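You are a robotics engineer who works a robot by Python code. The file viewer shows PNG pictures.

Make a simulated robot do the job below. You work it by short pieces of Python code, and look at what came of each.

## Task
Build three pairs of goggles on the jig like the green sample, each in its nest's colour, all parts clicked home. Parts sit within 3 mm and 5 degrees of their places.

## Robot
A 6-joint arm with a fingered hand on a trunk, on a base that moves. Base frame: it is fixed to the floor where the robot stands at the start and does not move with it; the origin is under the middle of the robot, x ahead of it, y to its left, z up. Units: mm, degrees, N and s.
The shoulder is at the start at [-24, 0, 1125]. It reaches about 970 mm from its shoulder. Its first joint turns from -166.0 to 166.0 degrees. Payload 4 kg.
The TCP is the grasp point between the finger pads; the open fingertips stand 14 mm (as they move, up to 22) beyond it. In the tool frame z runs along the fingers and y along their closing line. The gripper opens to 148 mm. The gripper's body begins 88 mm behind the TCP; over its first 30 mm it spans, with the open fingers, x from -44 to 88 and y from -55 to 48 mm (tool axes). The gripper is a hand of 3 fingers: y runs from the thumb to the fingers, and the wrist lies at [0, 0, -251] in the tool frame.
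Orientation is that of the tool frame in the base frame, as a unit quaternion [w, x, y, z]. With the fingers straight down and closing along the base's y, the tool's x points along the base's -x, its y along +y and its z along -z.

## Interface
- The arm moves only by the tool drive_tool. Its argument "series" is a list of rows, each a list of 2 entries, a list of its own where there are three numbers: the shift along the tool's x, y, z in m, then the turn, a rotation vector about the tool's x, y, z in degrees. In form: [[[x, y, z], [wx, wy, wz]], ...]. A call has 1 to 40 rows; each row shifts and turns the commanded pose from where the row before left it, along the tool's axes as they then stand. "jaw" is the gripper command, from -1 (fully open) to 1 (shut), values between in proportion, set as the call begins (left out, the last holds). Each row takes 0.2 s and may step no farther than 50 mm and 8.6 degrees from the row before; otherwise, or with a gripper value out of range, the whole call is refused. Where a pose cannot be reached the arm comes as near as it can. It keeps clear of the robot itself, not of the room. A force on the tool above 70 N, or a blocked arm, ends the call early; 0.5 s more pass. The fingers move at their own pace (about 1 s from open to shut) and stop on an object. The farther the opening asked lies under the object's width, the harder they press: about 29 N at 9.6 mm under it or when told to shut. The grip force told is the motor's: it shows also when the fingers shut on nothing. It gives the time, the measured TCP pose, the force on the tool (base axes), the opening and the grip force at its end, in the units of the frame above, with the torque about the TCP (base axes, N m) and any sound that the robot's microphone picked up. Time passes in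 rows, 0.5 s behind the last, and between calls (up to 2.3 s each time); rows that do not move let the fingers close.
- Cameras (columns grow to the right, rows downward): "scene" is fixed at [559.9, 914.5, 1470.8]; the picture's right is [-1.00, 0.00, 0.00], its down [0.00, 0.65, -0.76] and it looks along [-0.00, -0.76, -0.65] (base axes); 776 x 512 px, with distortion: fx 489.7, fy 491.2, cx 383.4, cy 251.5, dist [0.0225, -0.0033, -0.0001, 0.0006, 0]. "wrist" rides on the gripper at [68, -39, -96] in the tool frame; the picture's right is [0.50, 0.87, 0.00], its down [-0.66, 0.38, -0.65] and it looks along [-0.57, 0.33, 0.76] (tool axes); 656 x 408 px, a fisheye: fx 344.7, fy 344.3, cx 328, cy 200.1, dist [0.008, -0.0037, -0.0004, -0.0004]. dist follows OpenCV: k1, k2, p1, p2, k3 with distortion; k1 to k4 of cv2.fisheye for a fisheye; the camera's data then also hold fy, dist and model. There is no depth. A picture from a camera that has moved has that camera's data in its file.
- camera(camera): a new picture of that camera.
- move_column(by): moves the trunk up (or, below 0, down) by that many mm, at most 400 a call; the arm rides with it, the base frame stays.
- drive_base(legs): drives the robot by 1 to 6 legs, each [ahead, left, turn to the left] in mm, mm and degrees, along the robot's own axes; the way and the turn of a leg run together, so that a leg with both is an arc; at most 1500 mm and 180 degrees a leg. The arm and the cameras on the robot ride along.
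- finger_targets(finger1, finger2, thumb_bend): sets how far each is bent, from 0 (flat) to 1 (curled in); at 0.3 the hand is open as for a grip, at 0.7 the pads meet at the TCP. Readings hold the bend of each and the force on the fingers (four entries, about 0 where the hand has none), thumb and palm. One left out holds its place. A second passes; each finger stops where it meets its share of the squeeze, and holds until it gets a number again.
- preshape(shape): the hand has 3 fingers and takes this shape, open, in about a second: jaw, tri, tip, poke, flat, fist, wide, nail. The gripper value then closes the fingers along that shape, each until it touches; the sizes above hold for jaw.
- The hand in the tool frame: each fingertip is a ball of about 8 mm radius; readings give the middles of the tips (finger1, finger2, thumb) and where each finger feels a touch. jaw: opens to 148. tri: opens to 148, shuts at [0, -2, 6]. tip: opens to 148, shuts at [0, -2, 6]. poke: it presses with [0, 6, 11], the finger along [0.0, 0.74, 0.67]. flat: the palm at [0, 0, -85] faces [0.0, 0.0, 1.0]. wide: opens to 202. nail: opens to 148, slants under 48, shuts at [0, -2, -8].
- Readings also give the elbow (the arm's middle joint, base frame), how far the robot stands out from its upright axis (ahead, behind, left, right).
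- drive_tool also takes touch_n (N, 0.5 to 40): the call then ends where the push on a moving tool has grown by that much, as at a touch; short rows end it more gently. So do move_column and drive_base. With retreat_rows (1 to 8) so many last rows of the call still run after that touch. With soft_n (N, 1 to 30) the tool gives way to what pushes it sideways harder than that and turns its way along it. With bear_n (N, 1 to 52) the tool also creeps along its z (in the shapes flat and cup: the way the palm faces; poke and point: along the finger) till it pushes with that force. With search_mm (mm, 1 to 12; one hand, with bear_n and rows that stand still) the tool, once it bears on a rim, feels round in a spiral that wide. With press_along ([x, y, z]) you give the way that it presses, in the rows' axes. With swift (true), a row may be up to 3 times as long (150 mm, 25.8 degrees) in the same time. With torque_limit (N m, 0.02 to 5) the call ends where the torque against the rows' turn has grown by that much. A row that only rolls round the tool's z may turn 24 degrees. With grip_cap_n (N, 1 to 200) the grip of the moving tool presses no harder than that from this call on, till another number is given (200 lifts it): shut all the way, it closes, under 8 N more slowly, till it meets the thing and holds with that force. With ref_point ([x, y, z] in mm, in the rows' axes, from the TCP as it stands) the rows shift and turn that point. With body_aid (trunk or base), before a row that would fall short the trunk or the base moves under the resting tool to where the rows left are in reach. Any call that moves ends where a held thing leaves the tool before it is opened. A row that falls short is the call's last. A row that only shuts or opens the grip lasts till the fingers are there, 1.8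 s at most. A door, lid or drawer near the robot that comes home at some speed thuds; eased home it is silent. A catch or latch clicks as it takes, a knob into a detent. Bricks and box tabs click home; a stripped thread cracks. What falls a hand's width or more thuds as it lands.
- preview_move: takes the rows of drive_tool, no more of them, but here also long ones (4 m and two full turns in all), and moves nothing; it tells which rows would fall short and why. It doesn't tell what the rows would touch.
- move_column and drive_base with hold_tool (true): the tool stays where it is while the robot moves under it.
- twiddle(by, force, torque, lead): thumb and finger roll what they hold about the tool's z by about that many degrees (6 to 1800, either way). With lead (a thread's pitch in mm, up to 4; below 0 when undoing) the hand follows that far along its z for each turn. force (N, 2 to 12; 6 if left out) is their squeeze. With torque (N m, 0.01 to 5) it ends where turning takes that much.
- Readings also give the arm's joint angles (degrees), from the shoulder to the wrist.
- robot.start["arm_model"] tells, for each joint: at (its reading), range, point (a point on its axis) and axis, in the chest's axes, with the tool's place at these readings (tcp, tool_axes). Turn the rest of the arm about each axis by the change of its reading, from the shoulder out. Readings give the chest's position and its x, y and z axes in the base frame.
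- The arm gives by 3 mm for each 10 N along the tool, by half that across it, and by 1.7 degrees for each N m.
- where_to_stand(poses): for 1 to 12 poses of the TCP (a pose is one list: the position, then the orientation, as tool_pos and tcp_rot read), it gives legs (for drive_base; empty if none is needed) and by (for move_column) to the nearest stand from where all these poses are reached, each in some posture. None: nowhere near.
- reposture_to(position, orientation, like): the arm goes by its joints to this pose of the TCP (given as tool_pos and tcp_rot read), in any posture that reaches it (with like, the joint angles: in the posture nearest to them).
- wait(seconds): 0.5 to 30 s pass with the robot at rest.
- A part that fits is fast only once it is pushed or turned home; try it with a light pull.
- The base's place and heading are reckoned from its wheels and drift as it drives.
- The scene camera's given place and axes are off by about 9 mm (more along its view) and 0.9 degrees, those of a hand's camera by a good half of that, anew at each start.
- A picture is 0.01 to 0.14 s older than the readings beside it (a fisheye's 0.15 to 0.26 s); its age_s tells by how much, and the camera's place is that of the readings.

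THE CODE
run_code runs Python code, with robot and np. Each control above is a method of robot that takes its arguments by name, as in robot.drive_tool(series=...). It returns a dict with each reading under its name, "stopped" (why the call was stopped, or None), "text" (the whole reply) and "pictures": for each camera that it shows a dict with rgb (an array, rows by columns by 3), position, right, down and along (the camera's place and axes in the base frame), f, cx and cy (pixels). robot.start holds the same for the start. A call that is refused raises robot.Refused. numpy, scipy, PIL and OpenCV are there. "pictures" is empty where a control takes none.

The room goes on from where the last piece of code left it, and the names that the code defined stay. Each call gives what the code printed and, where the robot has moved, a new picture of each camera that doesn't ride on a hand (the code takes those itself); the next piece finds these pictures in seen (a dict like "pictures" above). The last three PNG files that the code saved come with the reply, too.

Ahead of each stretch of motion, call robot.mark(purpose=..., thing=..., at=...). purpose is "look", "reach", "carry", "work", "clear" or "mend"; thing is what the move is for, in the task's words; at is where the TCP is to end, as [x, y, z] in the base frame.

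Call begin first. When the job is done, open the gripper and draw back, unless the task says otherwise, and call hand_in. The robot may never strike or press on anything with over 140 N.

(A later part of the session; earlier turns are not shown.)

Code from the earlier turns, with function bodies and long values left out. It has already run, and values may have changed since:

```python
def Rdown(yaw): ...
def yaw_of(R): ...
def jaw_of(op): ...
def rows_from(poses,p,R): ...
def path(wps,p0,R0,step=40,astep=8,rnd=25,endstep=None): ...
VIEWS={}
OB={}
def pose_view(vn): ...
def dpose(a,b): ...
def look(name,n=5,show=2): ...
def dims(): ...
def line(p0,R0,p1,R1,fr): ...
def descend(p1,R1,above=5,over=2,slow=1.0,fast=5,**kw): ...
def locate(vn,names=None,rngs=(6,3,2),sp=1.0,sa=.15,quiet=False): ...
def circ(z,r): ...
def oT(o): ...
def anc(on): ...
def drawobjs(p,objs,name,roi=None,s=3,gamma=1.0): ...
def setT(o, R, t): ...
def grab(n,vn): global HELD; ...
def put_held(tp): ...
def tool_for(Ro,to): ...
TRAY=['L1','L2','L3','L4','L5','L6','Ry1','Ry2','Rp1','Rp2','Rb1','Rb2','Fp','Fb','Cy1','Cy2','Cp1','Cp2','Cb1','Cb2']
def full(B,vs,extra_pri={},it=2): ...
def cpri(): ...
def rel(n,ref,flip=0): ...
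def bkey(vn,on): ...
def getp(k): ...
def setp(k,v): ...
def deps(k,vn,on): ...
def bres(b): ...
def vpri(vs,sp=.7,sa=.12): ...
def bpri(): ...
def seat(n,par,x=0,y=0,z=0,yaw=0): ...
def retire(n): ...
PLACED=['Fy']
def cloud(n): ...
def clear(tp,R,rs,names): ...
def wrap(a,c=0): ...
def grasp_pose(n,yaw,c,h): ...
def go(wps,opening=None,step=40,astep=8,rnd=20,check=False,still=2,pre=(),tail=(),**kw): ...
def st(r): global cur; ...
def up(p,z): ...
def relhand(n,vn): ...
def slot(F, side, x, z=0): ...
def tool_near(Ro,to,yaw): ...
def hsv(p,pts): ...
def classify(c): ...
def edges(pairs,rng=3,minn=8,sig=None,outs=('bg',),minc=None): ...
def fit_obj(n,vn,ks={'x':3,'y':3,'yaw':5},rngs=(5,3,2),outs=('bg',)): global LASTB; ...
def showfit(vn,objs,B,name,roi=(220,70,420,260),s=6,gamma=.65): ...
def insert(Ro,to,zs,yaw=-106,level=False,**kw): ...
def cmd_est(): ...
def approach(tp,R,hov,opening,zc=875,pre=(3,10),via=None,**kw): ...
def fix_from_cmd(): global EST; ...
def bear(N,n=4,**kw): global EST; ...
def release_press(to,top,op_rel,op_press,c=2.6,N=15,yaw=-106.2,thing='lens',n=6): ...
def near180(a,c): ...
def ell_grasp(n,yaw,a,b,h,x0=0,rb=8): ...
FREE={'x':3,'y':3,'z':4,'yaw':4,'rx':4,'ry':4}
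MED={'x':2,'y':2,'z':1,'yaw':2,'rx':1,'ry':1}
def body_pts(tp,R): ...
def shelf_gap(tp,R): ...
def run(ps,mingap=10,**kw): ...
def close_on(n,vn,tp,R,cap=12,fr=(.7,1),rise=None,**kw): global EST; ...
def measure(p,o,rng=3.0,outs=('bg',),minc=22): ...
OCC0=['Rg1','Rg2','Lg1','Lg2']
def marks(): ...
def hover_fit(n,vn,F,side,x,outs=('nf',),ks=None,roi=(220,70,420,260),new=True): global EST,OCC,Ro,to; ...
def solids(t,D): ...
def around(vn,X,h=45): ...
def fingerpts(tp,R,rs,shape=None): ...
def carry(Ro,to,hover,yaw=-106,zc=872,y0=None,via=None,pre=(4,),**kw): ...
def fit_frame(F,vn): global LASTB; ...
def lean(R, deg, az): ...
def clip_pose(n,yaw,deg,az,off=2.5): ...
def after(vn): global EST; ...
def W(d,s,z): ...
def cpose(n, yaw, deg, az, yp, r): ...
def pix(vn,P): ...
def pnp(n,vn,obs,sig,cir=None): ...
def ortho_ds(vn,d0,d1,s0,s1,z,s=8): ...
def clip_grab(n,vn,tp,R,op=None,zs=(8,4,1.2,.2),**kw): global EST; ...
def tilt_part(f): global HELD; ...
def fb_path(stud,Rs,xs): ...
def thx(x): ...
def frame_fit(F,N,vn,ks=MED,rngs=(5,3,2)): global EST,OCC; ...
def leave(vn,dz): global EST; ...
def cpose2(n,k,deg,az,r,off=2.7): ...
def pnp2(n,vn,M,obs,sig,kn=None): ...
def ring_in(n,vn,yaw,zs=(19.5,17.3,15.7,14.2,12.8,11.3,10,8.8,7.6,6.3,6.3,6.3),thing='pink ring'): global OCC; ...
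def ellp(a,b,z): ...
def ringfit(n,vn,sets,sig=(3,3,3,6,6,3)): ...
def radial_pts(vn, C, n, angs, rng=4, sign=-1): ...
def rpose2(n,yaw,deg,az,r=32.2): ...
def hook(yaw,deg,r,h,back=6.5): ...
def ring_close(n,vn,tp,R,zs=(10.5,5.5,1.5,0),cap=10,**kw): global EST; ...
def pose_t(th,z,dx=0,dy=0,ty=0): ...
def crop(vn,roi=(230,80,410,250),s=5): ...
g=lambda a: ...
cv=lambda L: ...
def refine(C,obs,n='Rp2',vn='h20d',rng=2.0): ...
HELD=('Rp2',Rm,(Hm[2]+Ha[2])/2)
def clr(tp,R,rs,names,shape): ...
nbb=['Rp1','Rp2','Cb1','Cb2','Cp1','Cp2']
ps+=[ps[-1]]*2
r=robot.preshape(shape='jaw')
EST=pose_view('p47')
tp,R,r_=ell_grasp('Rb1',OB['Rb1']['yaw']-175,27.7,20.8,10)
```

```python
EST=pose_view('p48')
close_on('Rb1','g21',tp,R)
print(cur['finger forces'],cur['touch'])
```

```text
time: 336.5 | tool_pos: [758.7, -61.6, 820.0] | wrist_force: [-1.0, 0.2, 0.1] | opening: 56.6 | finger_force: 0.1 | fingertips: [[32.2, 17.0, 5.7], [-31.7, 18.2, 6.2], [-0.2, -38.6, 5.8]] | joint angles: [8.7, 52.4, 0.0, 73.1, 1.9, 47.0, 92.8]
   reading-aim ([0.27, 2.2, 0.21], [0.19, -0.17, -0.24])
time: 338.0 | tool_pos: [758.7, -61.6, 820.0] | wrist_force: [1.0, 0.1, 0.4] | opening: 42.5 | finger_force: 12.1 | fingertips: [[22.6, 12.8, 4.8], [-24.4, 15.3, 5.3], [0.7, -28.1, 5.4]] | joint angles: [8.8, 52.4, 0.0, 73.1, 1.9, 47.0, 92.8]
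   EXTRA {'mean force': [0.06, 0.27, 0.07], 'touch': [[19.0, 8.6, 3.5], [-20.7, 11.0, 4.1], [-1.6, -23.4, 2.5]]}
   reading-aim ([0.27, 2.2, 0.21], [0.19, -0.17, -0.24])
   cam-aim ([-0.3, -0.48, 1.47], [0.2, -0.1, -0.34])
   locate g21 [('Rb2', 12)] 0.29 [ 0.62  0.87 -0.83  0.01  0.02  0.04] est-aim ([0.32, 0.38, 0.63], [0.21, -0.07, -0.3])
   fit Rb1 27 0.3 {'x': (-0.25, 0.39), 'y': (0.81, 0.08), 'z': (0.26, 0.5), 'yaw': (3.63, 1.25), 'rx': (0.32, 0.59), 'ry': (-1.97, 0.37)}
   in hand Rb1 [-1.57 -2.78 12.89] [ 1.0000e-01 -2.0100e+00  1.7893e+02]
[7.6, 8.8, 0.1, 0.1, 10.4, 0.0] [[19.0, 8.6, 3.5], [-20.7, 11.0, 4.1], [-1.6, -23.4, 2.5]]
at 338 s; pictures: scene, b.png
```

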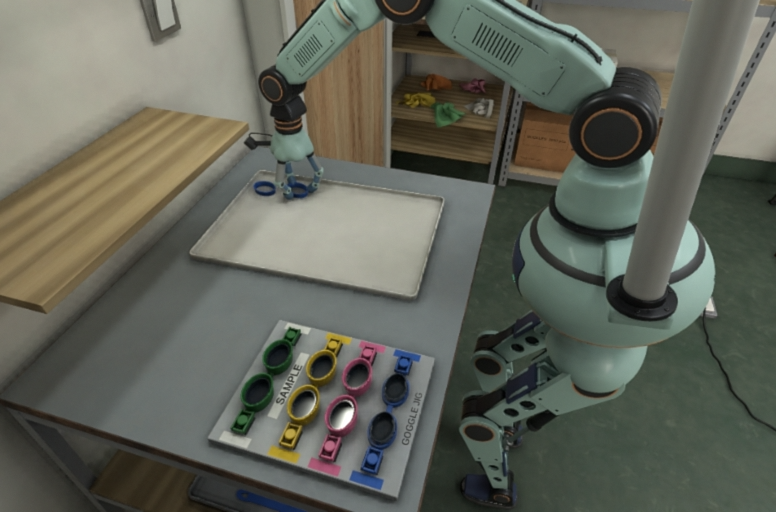

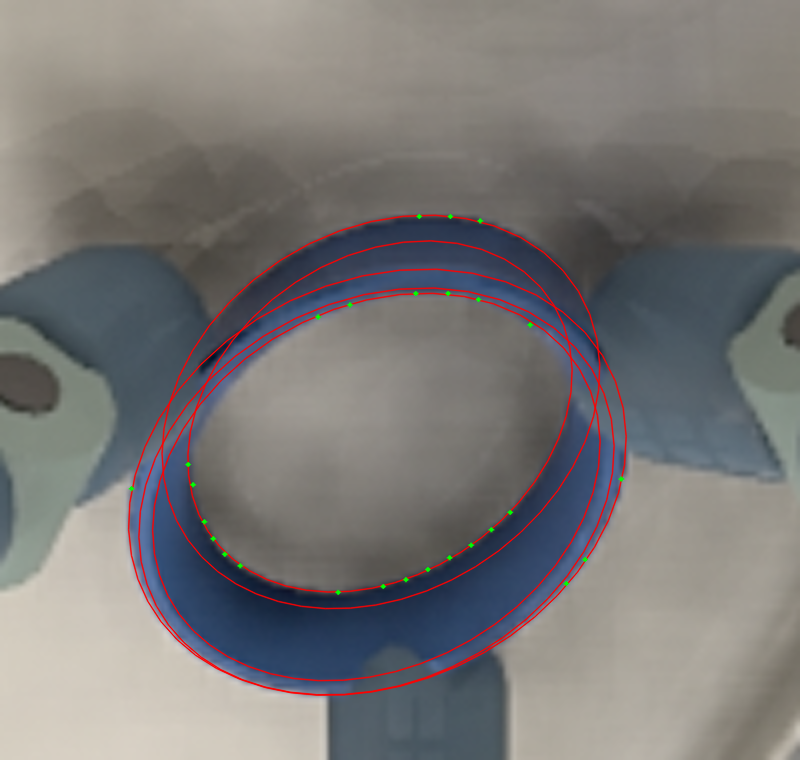

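```python
Ro,to=slot('Fb',-1,34)
tq,Rq=tool_near(Ro,to+[0,0,7.6],-106); print(yaw_of(Rq),clr(tq,Rq,[26,28.8,28.1],nbb,'jaw'),clr(tq,Rq,33.5,nbb,'jaw'))
robot.mark(purpose='carry',thing='blue ring',at=list(tq))
carry(Ro,to,21,via=[(W(330,280,884),Rdown(-182))],zc=876)
hover_fit('Rb1','h21','Fb',-1,34,outs=('bg','dark'),ks=MED)
print(cur['finger forces'],cur['touch'])
```

```text
-105.3282258621211 [(17.8, 'Rp2'), (3.7, 'Cb1'), (27.6, 'Cb1')] [(12.5, 'Rp2'), (3.3, 'Cb1'), (30.1, 'Cb1')]
   shelf gap 36
time: 342.7 | tool_pos: [536.3, 487.1, 845.2] | wrist_force: [0.6, -0.2, 0.2] | opening: 42.7 | finger_force: 11.9 | fingertips: [[22.0, 11.8, 4.7], [-24.7, 13.1, 5.1], [-0.7, -29.2, 5.4]] | joint angles: [-57.0, 35.2, 0.0, 115.1, -16.4, 28.4, 70.3]
   EXTRA {'mean force': [0.37, -0.24, -0.06], 'touch': [[19.2, 8.0, 4.4], [-20.9, 8.9, 4.3], [-1.0, -25.7, 3.7]]}
   reading-aim ([1.34, 2.56, -0.81], [-0.25, 0.15, -0.04])
   cam-aim ([1.38, 0.29, -0.07], [-0.35, 0.11, -0.01])
   locate h21 [('Ny', 19), ('Np', 12), ('Ty', 19), ('Tb', 13), ('Fg', 26), ('Rg1', 21), ('Rg2', 22), ('Fy', 9), ('Ry1', 27)] 0.54 [-1.03  0.26 -1.57 -0.02 -0.06 -0.  ] est-aim ([0.35, 0.55, -1.64], [-0.37, 0.05, -0.02])
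   fit Rb1 45 0.42 {'x': (-2.21, 0.09), 'y': (0.22, 0.24), 'z': (2.35, 0.28), 'yaw': (2.19, 0.72), 'rx': (-0.0, 0.39), 'ry': (0.91, 0.28)}
   in hand Rb1 [-2.04 -4.96 10.56] [ 1.0000e-02 -1.1100e+00 -1.7887e+02]
   rel Rb1 [ 0.13  1.99 21.72] [-0.06  1.28  2.18]
[6.2, 10.0, 0.1, 0.1, 13.3, 0.0] [[19.2, 8.0, 4.4], [-20.9, 8.9, 4.3], [-1.0, -25.7, 3.7]]
at 343 s; pictures: scene, a.png
```

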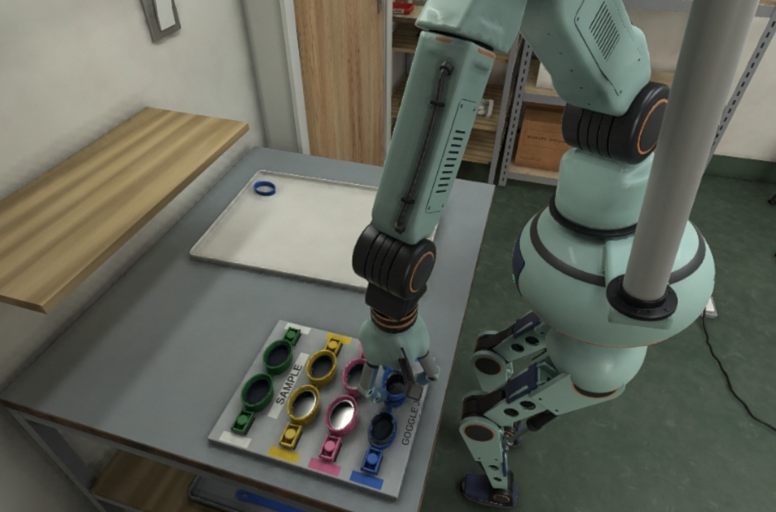

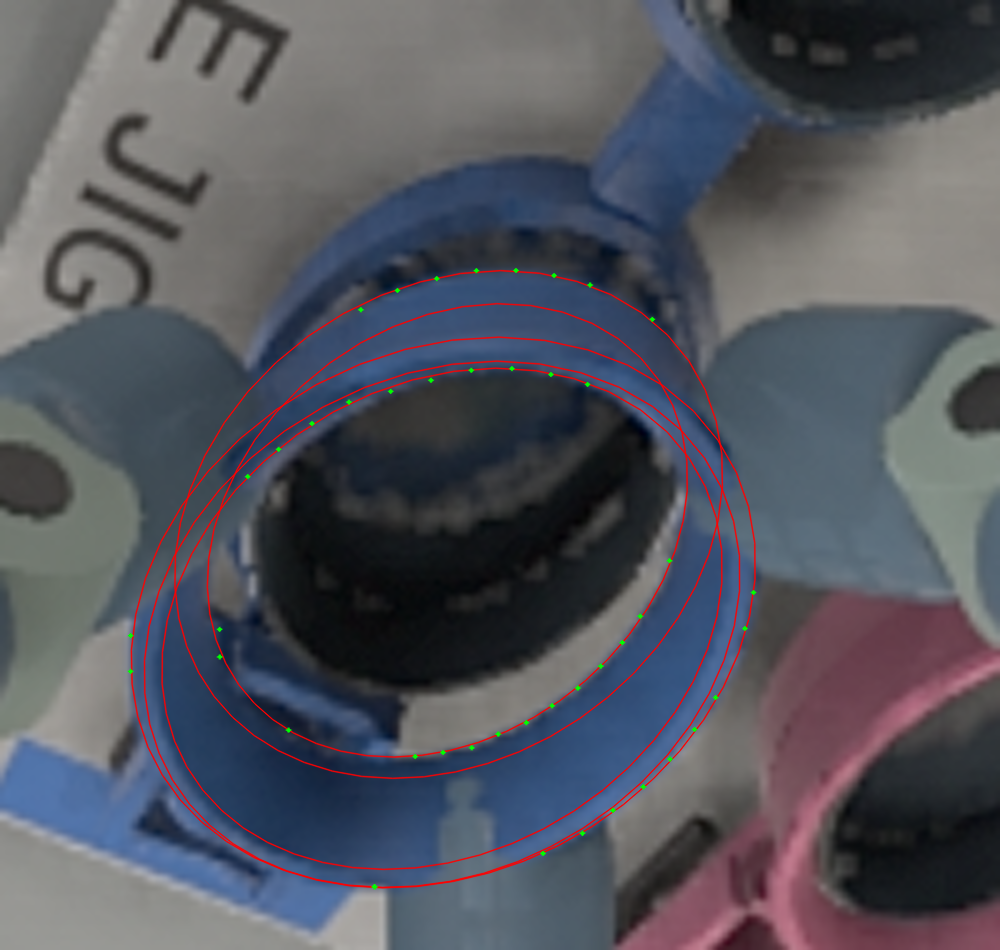

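```python
showfit('h21',['L1','Fb'],[],'b.png',roi=(220,40,420,230),s=5)
tq,Rq=tool_near(Ro,to+[0,0,7.6],-106); Rq=Rdown(yaw_of(Rq)); tq=to+[0,0,7.6]-Rq@HELD[2]
print(yaw_of(Rq),clr(tq,Rq,[25,28,29.2],nbb+['Fb'],'jaw'),clr(tq,Rq,[25,28,29.2],nbb,'jaw'),clr(tq,Rq,33.5,nbb,'jaw'))
```

```text
-107.52368490660733 [(-1.5, 'Fb'), (-1.5, 'Fb'), (-2.3, 'Fb')] [(15.7, 'Rp1'), (3.5, 'Cb1'), (28.0, 'Cb1')] [(9.8, 'Rp2'), (3.1, 'Cb1'), (29.9, 'Cb1')]
at 343 s; pictures: b.png
```

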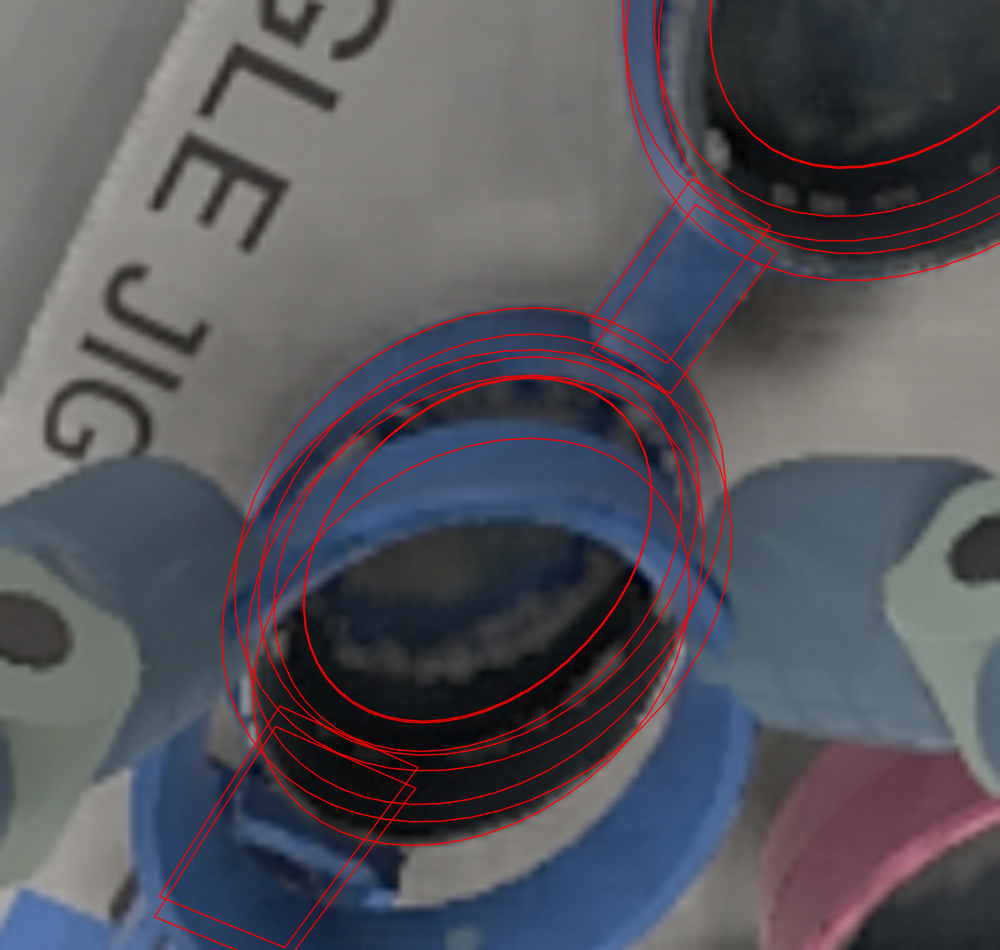

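```python
robot.mark(purpose='work',thing='blue ring',at=list(tq))
tilt_part((.5,.5))
insert(Ro,to+Ro@[0,.4,0],(19.5,17.3,15.7,14.2,12.8,11.3,10,8.8,7.6,6.3,6.3,6.3),yaw=-106,level=True,touch_n=9)
print(cur['finger forces'],cur['touch'],cur.get('heard'))
look('i25',show=0); put_held(pose_view('i25')); OCC=OCC0+PLACED+['Rb1']; locate('i25',marks()); put_held(pose_view('i25'))
fit_obj('Rb1','i25',{**MED,'rx':2,'ry':2},rngs=(4,3,2),outs=('bg','dark')); rel('Rb1',(Ro,to)); showfit('i25',['Rb1'],LASTB,'a.png',roi=(210,70,430,270),s=4)
```

```text
time: 345.3 | tool_pos: [536.6, 484.0, 830.6] | wrist_force: [0.9, 1.2, 4.3] | opening: 43.0 | finger_force: 12.3 | fingertips: [[22.5, 10.8, 4.5], [-24.2, 12.7, 4.2], [0.5, -29.6, 5.8]] | joint angles: [-55.9, 36.5, 0.0, 116.1, -16.0, 24.2, 71.4]
   EXTRA {'mean force': [0.27, 0.52, 3.57], 'touch': [[20.5, 7.6, 4.9], [-21.5, 8.1, 3.6], [-1.2, -26.4, 3.2]], 'heard': 'snap'}
   reading-aim ([-0.15, 0.02, 1.58], [0.24, 0.06, -0.14])
[6.5, 10.0, 0.0, 0.1, 13.5, 0.1] [[20.5, 7.6, 4.9], [-21.5, 8.1, 3.6], [-1.2, -26.4, 3.2]] snap
   cam-aim ([0.48, 0.28, 1.87], [0.15, -0.04, -0.06])
   locate i25 [('Ny', 17), ('Np', 12), ('Ty', 15), ('Tb', 14), ('Fg', 19), ('Rg1', 17), ('Rg2', 24), ('Fy', 9), ('Ry1', 24), ('Fb', 14)] 0.51 [ 0.27 -0.7  -0.65 -0.09 -0.05 -0.13] est-aim ([0.75, -0.42, 1.22], [0.06, -0.09, -0.19])
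   fit Rb1 31 0.49 {'x': (-0.57, 0.13), 'y': (-0.27, 0.51), 'z': (0.38, 0.51), 'yaw': (-0.37, 1.05), 'rx': (0.62, 0.77), 'ry': (0.47, 0.45)}
   rel Rb1 [-0.58  0.03  7.88] [ 0.55  0.39 -0.56]
at 345 s; pictures: scene, a.png
```

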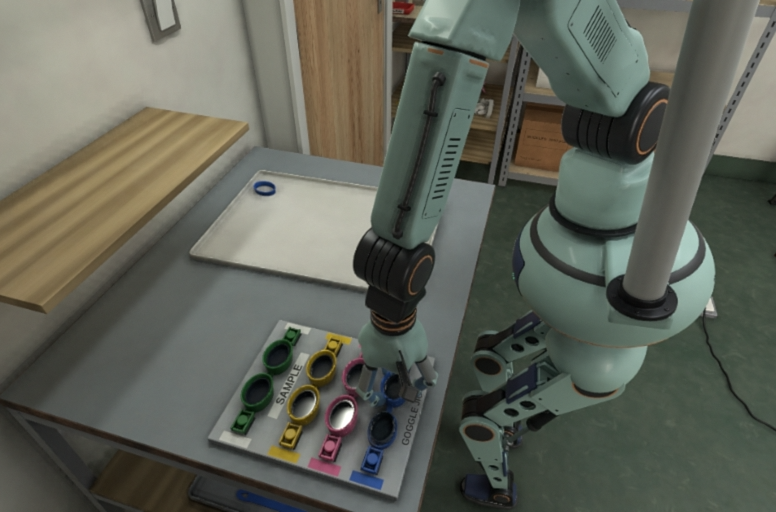

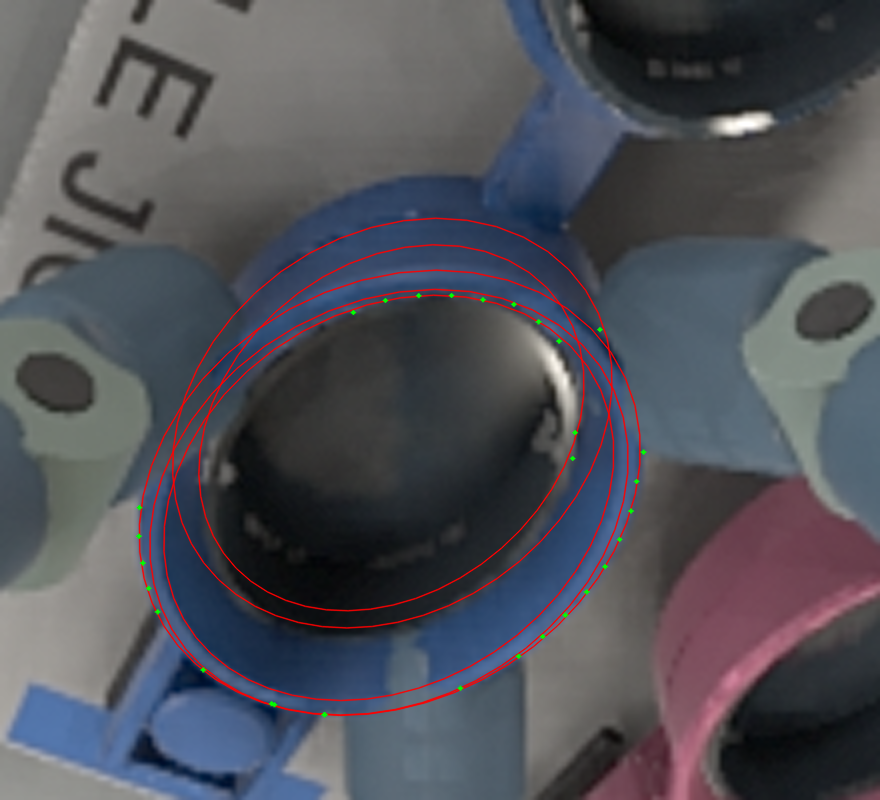

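```python
seat('Rb1','Fb',-34,0,7.6,0); PLACED.append('Rb1'); OCC=OCC0+PLACED
leave('i25',1.2); p0,R0=EST
tp,R,r_=ell_grasp('Rb2',OB['Rb2']['yaw']-185,27.7,20.8,10)
print(clr(tp,R,36.5,['wall'],'jaw'),clr(p0,R0,36.5,nbb,'jaw'))
head=[(p0+[0,0,z],R0) for z in (.7,1.5,5,13)]
wps=[(up(p0,874),R0),(W(345,255,884),Rdown(-185)),(up(tp,872),R),(tp+[0,0,26],R)]
ps=head+path(wps,*head[-1],40,8,22); ps+=[(tp+[0,0,z],R) for z in (22,21,21,21)]
print(len(ps),robot.preview_move(series=rows_from(ps,*EST))['text'].split('\n')[0],min(shelf_gap(*q) for q in ps))
robot.mark(purpose='reach',thing='blue ring',at=list(tp))
run(ps,jaw=jaw_of(58))
look('p49',show=2); locate('p49',['Rb2'],rngs=(12,8,5,3,2),sp=3.0,sa=.25)
print(dpose(pose_view('p49'),(tp,R)))
showfit('p49',['Rb2'],[],'a.png',roi=(200,30,440,270),s=4)
```

```text
[(11.6, 'wall'), (48.8, 'wall'), (20.8, 'wall')] [(6.4, 'Rp2'), (4.2, 'Cb1'), (31.2, 'Cb1')]
28 every row is in reach 37.71829990222653
   shelf gap 34
time: 351.7 | tool_pos: [838.3, -69.8, 840.2] | wrist_force: [0.9, 0.3, 0.5] | opening: 58.7 | finger_force: 0.1 | fingertips: [[31.8, 18.5, 5.9], [-32.4, 17.8, 6.1], [0.2, -37.1, 6.2]] | joint angles: [6.4, 64.8, 0.0, 42.8, 0.7, 65.1, 103.0]
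   EXTRA {'mean force': [-0.15, -0.04, -0.1]}
   reading-aim ([2.63, 3.21, -0.59], [-0.04, 0.25, 0.33])
   cam-aim ([1.55, 1.88, -0.37], [-0.18, 0.25, 0.32])
   locate p49 [('Rb2', 29)] 0.42 [ 0.49  0.69 -1.06 -0.06  0.09  0.12] est-aim ([2.04, 2.58, -1.44], [-0.24, 0.34, 0.43])
([2.04, 2.58, 19.56], [-0.24, 0.34, 0.43])
at 352 s; pictures: scene, p49.png, a.png
```

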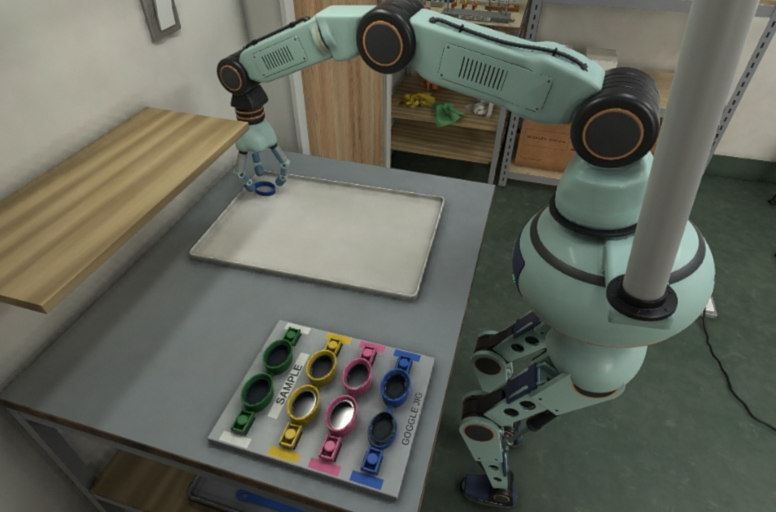

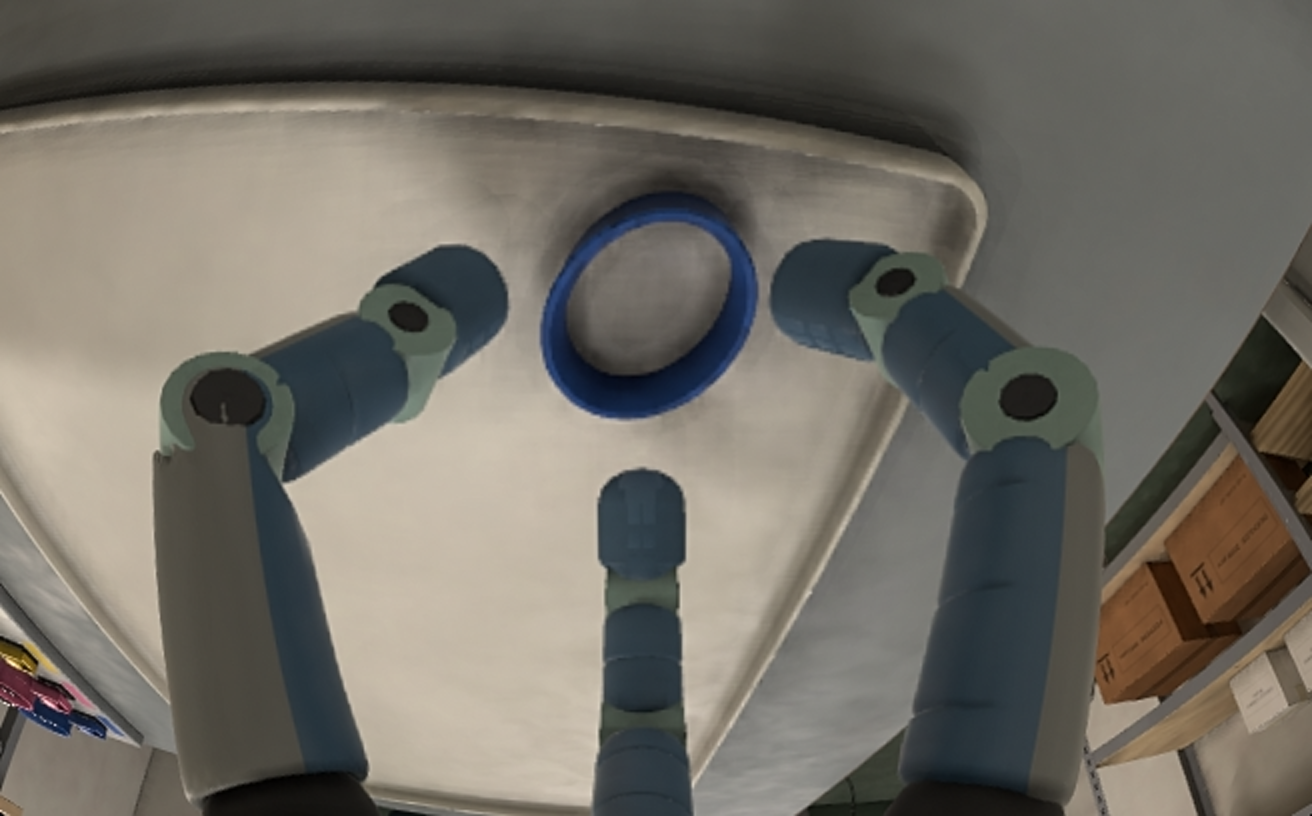

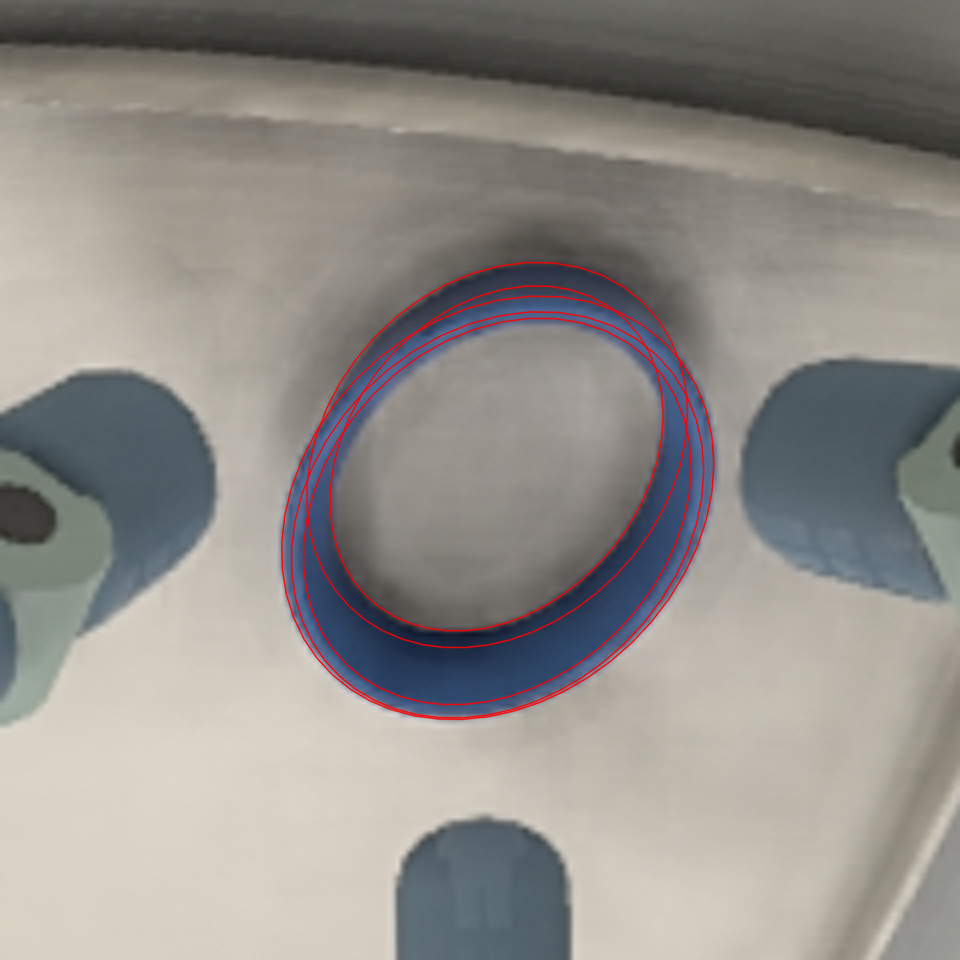

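```python
fit_obj('Rb2','p49',{'x':1,'y':1,'yaw':3},rngs=(3,2))
EST=pose_view('p49'); tp,R,r_=ell_grasp('Rb2',OB['Rb2']['yaw']-183,27.7,20.8,10)
print(clr(tp,R,37,['wall'],'jaw'))
run([(tp+[0,0,z],R) for z in (15,8,3,.5,0)])
run([EST,EST],jaw=1,grip_cap_n=12)
look('g22',show=0); VIEWS['g22']['dv']=VIEWS['p49']['dv'].copy(); retire('Rb2')
Ro_,to_=oT(OB['Rb2']); setT(OB['Rb2'],Ro_,to_+[0,0,3.5]); fit_obj('Rb2','g22',FREE,rngs=(10,7,4,2,2))
grab('Rb2','g22'); EST=pose_view('g22'); showfit('g22',['Rb2'],LASTB,'b.png',s=4)
print(cur['finger forces'],cur['touch'],dpose(EST,(tp,R)))
```

```text
fit Rb2 29 0.42 {'x': (-0.05, 0.09), 'y': (0.01, 0.06), 'yaw': (-1.13, 0.6)}
[(10.5, 'wall'), (48.0, 'wall'), (20.9, 'wall')]
time: 353.2 | tool_pos: [836.1, -73.4, 820.1] | wrist_force: [0.1, 0.1, -0.5] | opening: 58.7 | finger_force: 0.1 | fingertips: [[31.8, 18.5, 5.9], [-32.4, 17.8, 6.1], [0.2, -37.1, 6.2]] | joint angles: [6.9, 66.3, 0.0, 42.9, 1.6, 63.1, 102.1]
   reading-aim ([0.17, -0.15, 0.31], [0.51, -0.29, -0.54])
time: 354.7 | tool_pos: [836.2, -73.3, 820.1] | wrist_force: [-0.3, 0.2, -0.4] | opening: 45.8 | finger_force: 12.4 | fingertips: [[22.4, 13.6, 4.5], [-24.1, 14.2, 4.8], [0.0, -30.5, 5.2]] | joint angles: [6.9, 66.3, 0.0, 42.9, 1.6, 63.2, 102.1]
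   EXTRA {'mean force': [-0.17, -0.02, -0.05], 'touch': [[19.8, 10.5, 1.9], [-20.7, 10.1, 3.2], [-0.6, -26.0, 2.5]]}
   reading-aim ([0.27, -0.05, 0.31], [0.51, -0.29, -0.54])
   cam-aim ([-0.05, -0.05, 1.22], [0.38, -0.33, -0.47])
   fit Rb2 13 0.2 {'x': (0.01, 0.53), 'y': (1.89, 0.13), 'z': (0.45, 0.66), 'yaw': (-0.39, 1.78), 'rx': (-0.82, 0.99), 'ry': (0.79, 0.56)}
   in hand Rb2 [-0.59 -3.43 12.23] [  -1.22    0.81 -177.05]
[7.5, 8.4, 0.0, 0.1, 9.1, 0.0] [[19.8, 10.5, 1.9], [-20.7, 10.1, 3.2], [-0.6, -26.0, 2.5]] ([0.44, 0.64, 0.16], [0.32, -0.24, -0.35])
at 355 s; pictures: scene, b.png
```

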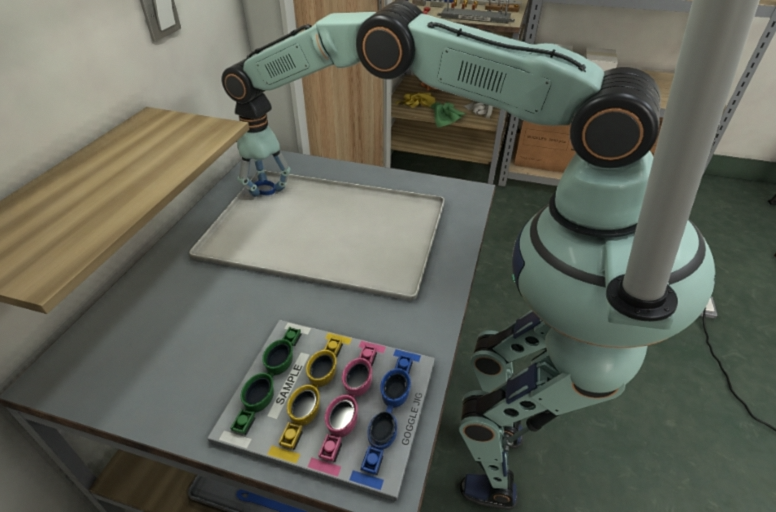

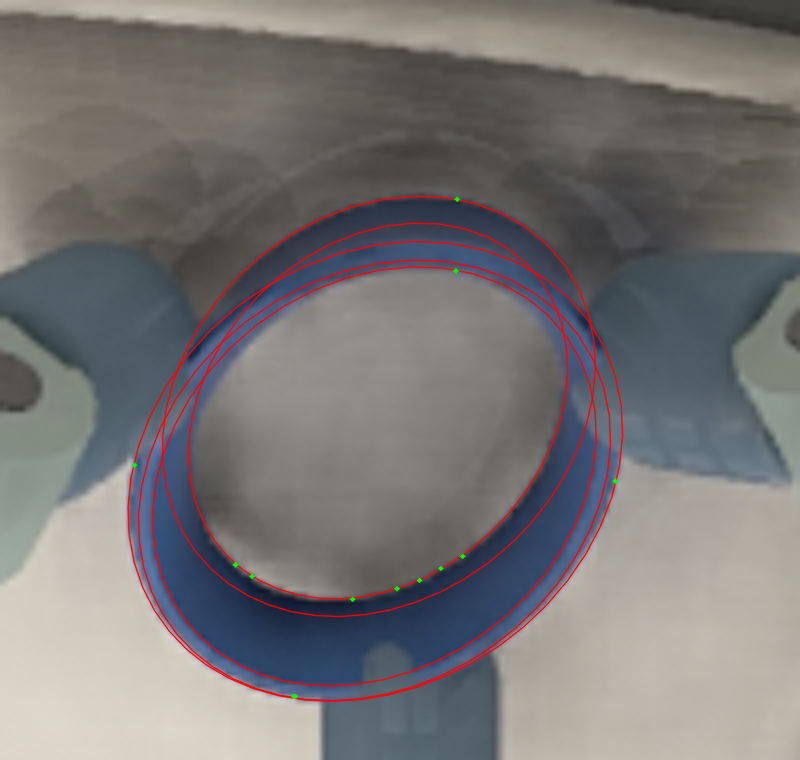

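```python
Ro,to=slot('Fb',1,34); nbb2=nbb+['Rb1']
tilt_part((.5,.5))
tq,Rq=tool_near(Ro,to+[0,0,7.6],-106); print(yaw_of(Rq),clr(tq,Rq,[26.2,28,30.5],nbb2,'jaw'),clr(tq,Rq,34,nbb2,'jaw'))
robot.mark(purpose='carry',thing='blue ring',at=list(tq))
carry(Ro,to,22,via=[(W(345,255,884),Rdown(-185))],zc=876)
hover_fit('Rb2','h22','Fb',1,34,outs=('bg','dark'),ks={**MED,'z':2})
print(cur['finger forces'],cur['touch'])
showfit('h22',['L6','Fb'],[],'b.png',roi=(220,40,420,230),s=5)
```

```text
-109.3531401462859 [(3.6, 'Cb2'), (6.3, 'Rb1'), (25.4, 'Cb2')] [(3.9, 'Cb2'), (4.2, 'Rb1'), (27.1, 'Cb2')]
   shelf gap 34
time: 360.0 | tool_pos: [553.5, 548.2, 847.9] | wrist_force: [0.6, 0.3, 0.3] | opening: 45.1 | finger_force: 12.1 | fingertips: [[22.5, 11.1, 4.1], [-23.3, 12.1, 4.6], [0.0, -30.5, 5.2]] | joint angles: [-60.0, 39.2, 0.0, 105.7, -11.1, 31.6, 72.2]
   EXTRA {'mean force': [0.02, 0.2, -0.24], 'touch': [[20.2, 8.3, 3.5], [-20.7, 7.7, 3.1], [-0.5, -27.0, 3.1]]}
   reading-aim ([-0.98, 0.35, 1.52], [0.16, -0.1, -0.28])
   cam-aim ([-1.36, -1.4, 0.0], [0.13, -0.08, -0.12])
   locate h22 [('Ny', 18), ('Np', 11), ('Nb', 11), ('Ty', 31), ('Tp', 26), ('Tb', 21), ('Fg', 10), ('Rg1', 37), ('Fy', 13), ('Ry1', 9), ('Ry2', 14), ('Rb1', 18)] 0.47 [-0.27 -0.1  -0.55 -0.04 -0.1  -0.05] est-aim ([-1.63, -1.5, -0.55], [0.09, -0.18, -0.17])
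   frame [19] [-0.11, 0.16, -0.05]
   fit Rb2 48 0.43 {'x': (-2.3, 0.07), 'y': (1.47, 0.23), 'z': (1.63, 0.28), 'yaw': (1.29, 0.75), 'rx': (1.33, 0.43), 'ry': (-0.62, 0.3)}
   in hand Rb2 [ 0.04 -6.1  10.63] [   0.73   -0.2  -175.76]
   rel Rb2 [-0.77  3.89 23.07] [ 1.18 -0.75  1.24]
[6.3, 8.5, 0.0, 0.1, 12.0, 0.0] [[20.2, 8.3, 3.5], [-20.7, 7.7, 3.1], [-0.5, -27.0, 3.1]]
at 360 s; pictures: scene, a.png, b.png
```

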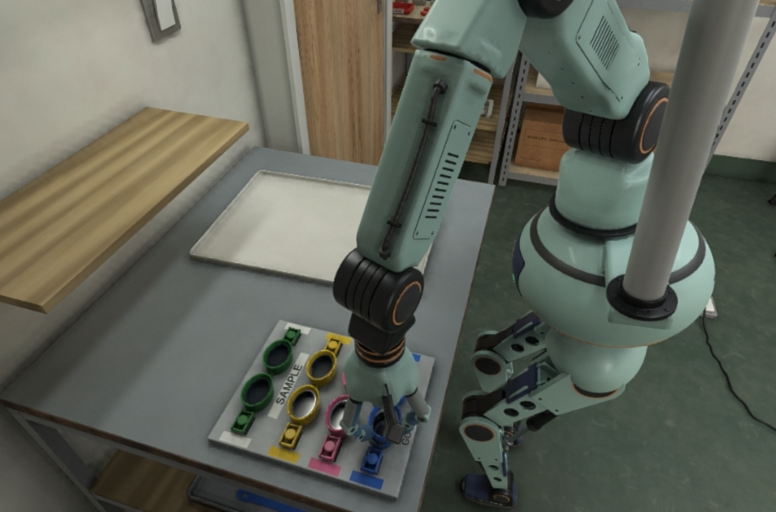

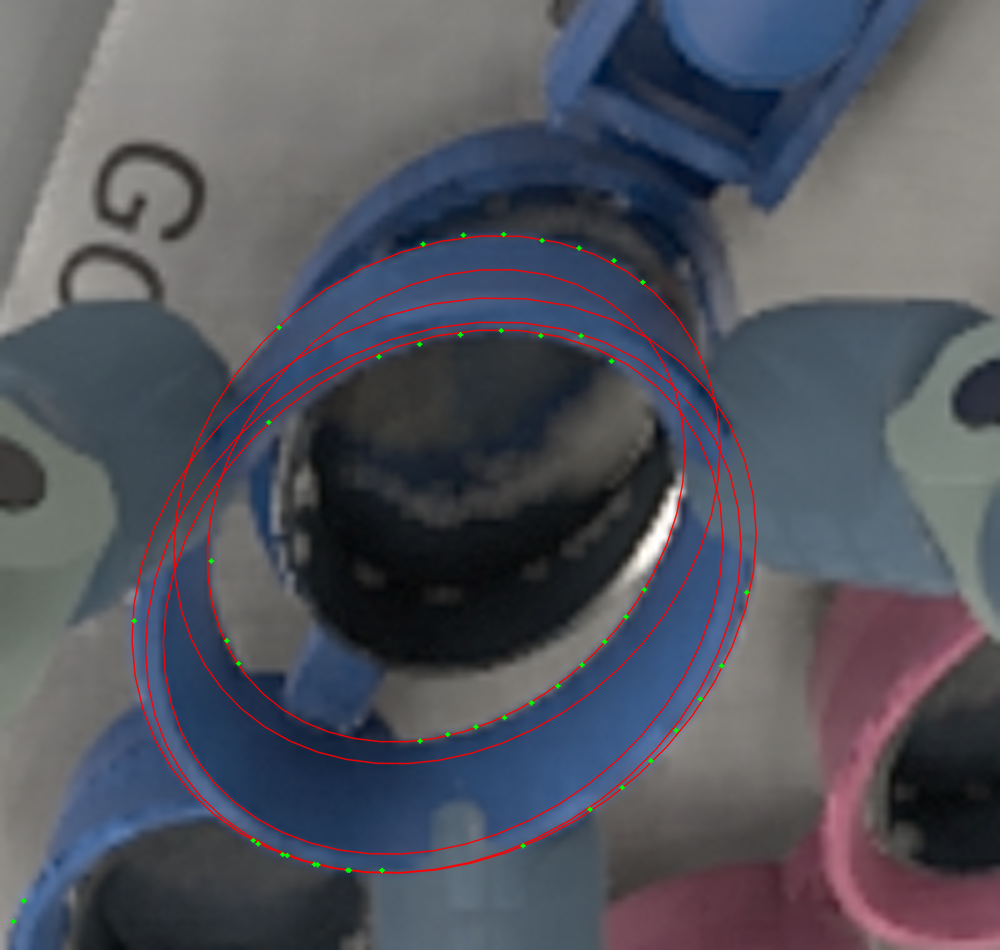

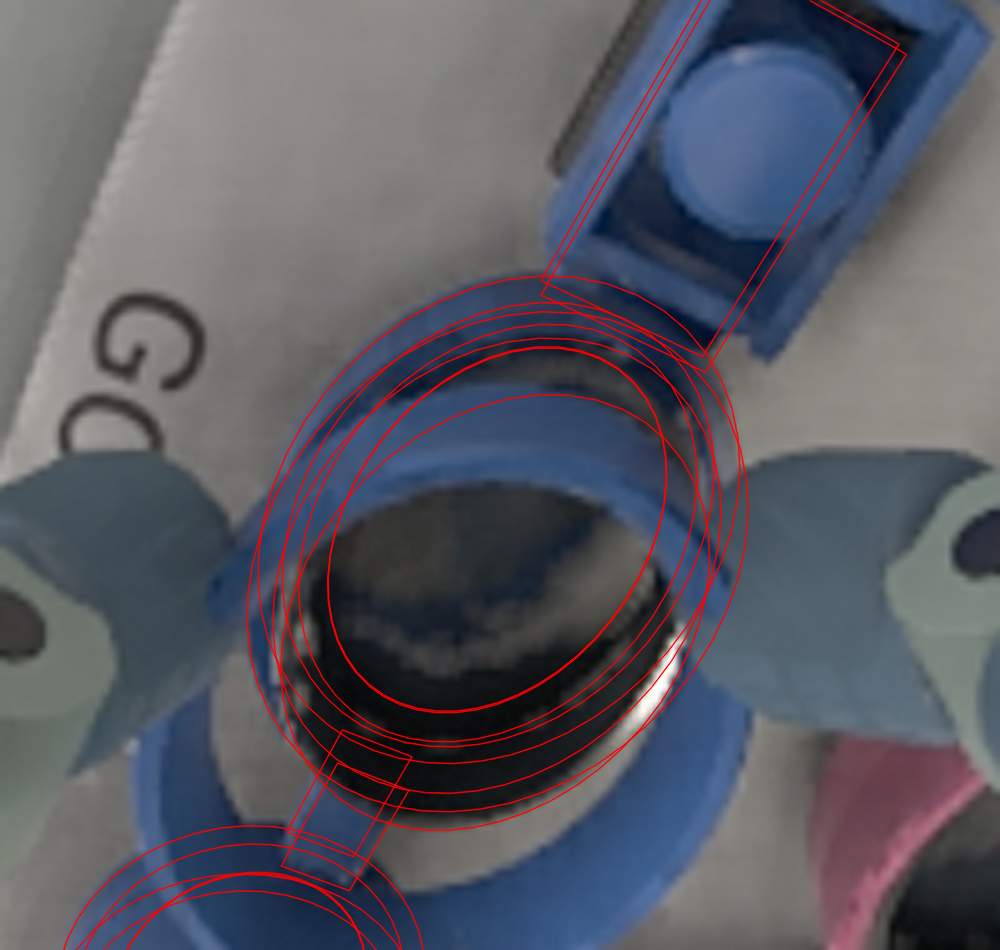

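```python
tilt_part((.5,.5))
tq,Rq=tool_near(Ro,to+[0,0,7.6],-106); c=clr(tq,Rq,[25.1,26.3,30.5],nbb2,'jaw'); print(yaw_of(Rq),c,clr(tq,Rq,33.5,nbb2,'jaw'))
assert min(c)[0]>0
robot.mark(purpose='work',thing='blue ring',at=list(tq))
insert(Ro,to+Ro@[0,.6,0],(21.3,19.2,17.3,15.7,14.2,12.8,11.3,10,8.8,7.6,6.2,6.2,6.2),yaw=-106,level=True,touch_n=9)
print(cur['finger forces'],cur['touch'],cur.get('heard'))
look('i26',show=0); put_held(pose_view('i26')); OCC=OCC0+PLACED+['Rb2']; locate('i26',marks()); put_held(pose_view('i26'))
fit_obj('Rb2','i26',{**MED,'rx':2,'ry':2},rngs=(4,3,2),outs=('bg','dark')); rel('Rb2',(Ro,to)); showfit('i26',['Rb2'],LASTB,'a.png',roi=(210,70,430,270),s=4)
```

```text
-110.76955773477931 [(6.3, 'Cb2'), (6.8, 'Rb1'), (24.2, 'Cb2')] [(6.7, 'Cb2'), (4.6, 'Rb1'), (25.4, 'Cb2')]
time: 362.8 | tool_pos: [556.5, 547.1, 832.6] | wrist_force: [-0.5, 3.2, 3.2] | opening: 44.4 | finger_force: 12.1 | fingertips: [[23.4, 11.0, 5.4], [-23.3, 12.1, 4.6], [0.0, -30.5, 5.2]] | joint angles: [-59.9, 41.3, 0.0, 105.0, -13.1, 30.5, 75.1]
   EXTRA {'mean force': [0.16, 2.96, 2.76], 'touch': [[19.8, 6.8, 4.1], [-21.0, 6.6, 3.9], [-1.2, -25.8, 4.7]], 'heard': 'snap'}
   reading-aim ([0.43, 0.91, 3.55], [0.11, 0.26, 0.25])
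[5.7, 8.2, 0.0, 0.1, 13.5, 0.1] [[19.8, 6.8, 4.1], [-21.0, 6.6, 3.9], [-1.2, -25.8, 4.7]] snap
   cam-aim ([-0.11, -0.32, 2.75], [0.23, 0.16, 0.19])
   locate i26 [('Ny', 13), ('Np', 13), ('Nb', 9), ('Ty', 28), ('Tp', 26), ('Tb', 26), ('Fg', 9), ('Rg1', 30), ('Rg2', 8), ('Fy', 10), ('Fb', 8), ('Rb1', 21)] 0.46 [ 0.28 -0.43 -0.72 -0.02 -0.08  0.01] est-aim ([0.17, -0.75, 2.03], [0.21, 0.08, 0.19])
   fit Rb2 21 0.25 {'x': (0.15, 0.13), 'y': (-0.3, 0.52), 'z': (-0.63, 0.52), 'yaw': (0.66, 1.25), 'rx': (0.58, 0.95), 'ry': (0.48, 0.57)}
   rel Rb2 [-0.91  0.03  7.61] [0.72 0.31 0.85]
at 363 s; pictures: scene, a.png
```

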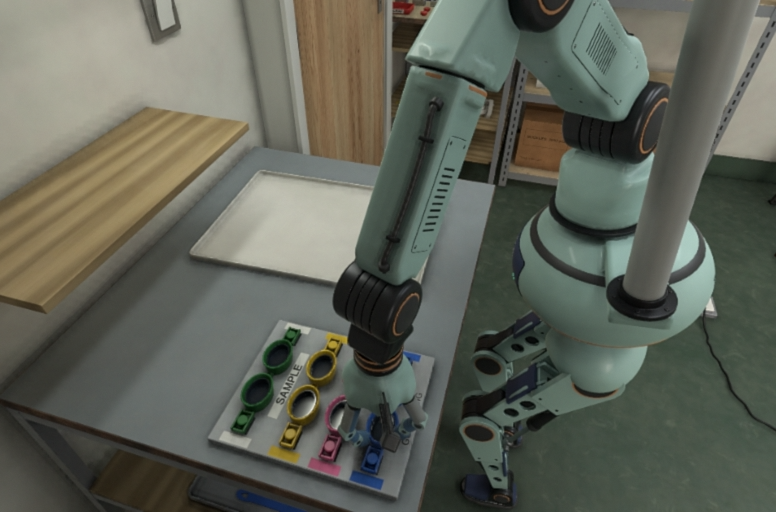

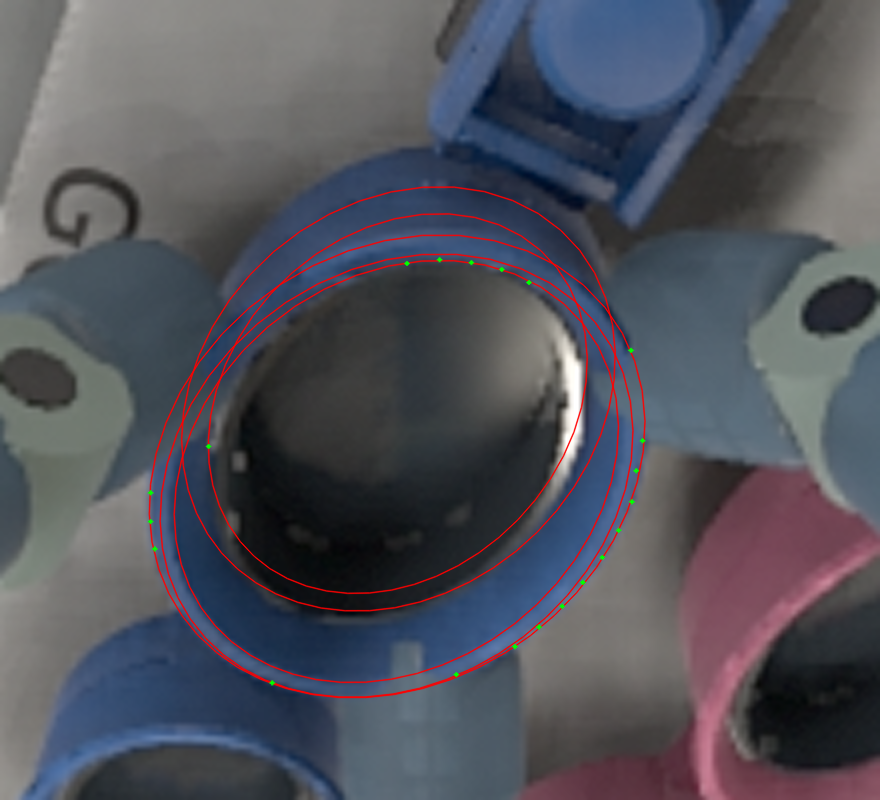

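```python
seat('Rb2','Fb',34,0,7.6,0); PLACED.append('Rb2'); OCC=OCC0+PLACED
leave('i26',1.5); p0,R0=EST
fin=W(105,690,1000)
robot.mark(purpose='clear',thing='goggles',at=list(fin))
mid=W(85,700,915)
head=[(p0+[0,0,z],R0) for z in (.8,1.8,5,13)]
ps=head+path([(up(p0,868),R0),(mid,Rdown(-108))],*head[-1],30,8,20); ps+=[ps[-1]]*2
run(ps,jaw=jaw_of(55))
look('f1',show=2); locate('f1',marks()+['Rb1','Rb2'],rngs=(8,5,3,2),sp=2,sa=.2)
```

```text
time: 366.0 | tool_pos: [568.9, 534.6, 915.8] | wrist_force: [-0.3, 0.2, -0.7] | opening: 55.8 | finger_force: 0.1 | fingertips: [[29.7, 17.3, 5.2], [-30.9, 18.3, 6.3], [0.4, -35.0, 6.2]] | joint angles: [-59.1, 31.8, 0.0, 104.5, -10.2, 40.5, 68.1]
   EXTRA {'mean force': [-0.34, -0.23, 0.5]}
   reading-aim ([-0.1, 1.76, 0.8], [-0.23, 0.12, -0.07])
   cam-aim ([-1.27, 0.97, -1.14], [-0.24, 0.19, 0.06])
   locate f1 [('Ny', 18), ('Np', 12), ('Ty', 26), ('Tp', 16), ('Tb', 11), ('Fg', 17), ('Rg1', 11), ('Rg2', 15), ('Ry1', 8), ('Ry2', 25), ('Rb1', 15), ('Rb2', 33), ('Rb1', 15), ('Rb2', 33)] 0.44 [ 0.63 -0.16  0.59 -0.04 -0.17 -0.04] est-aim ([-0.64, 0.8, -0.55], [-0.28, 0.02, 0.02])
at 366 s; pictures: scene, f1.png
```

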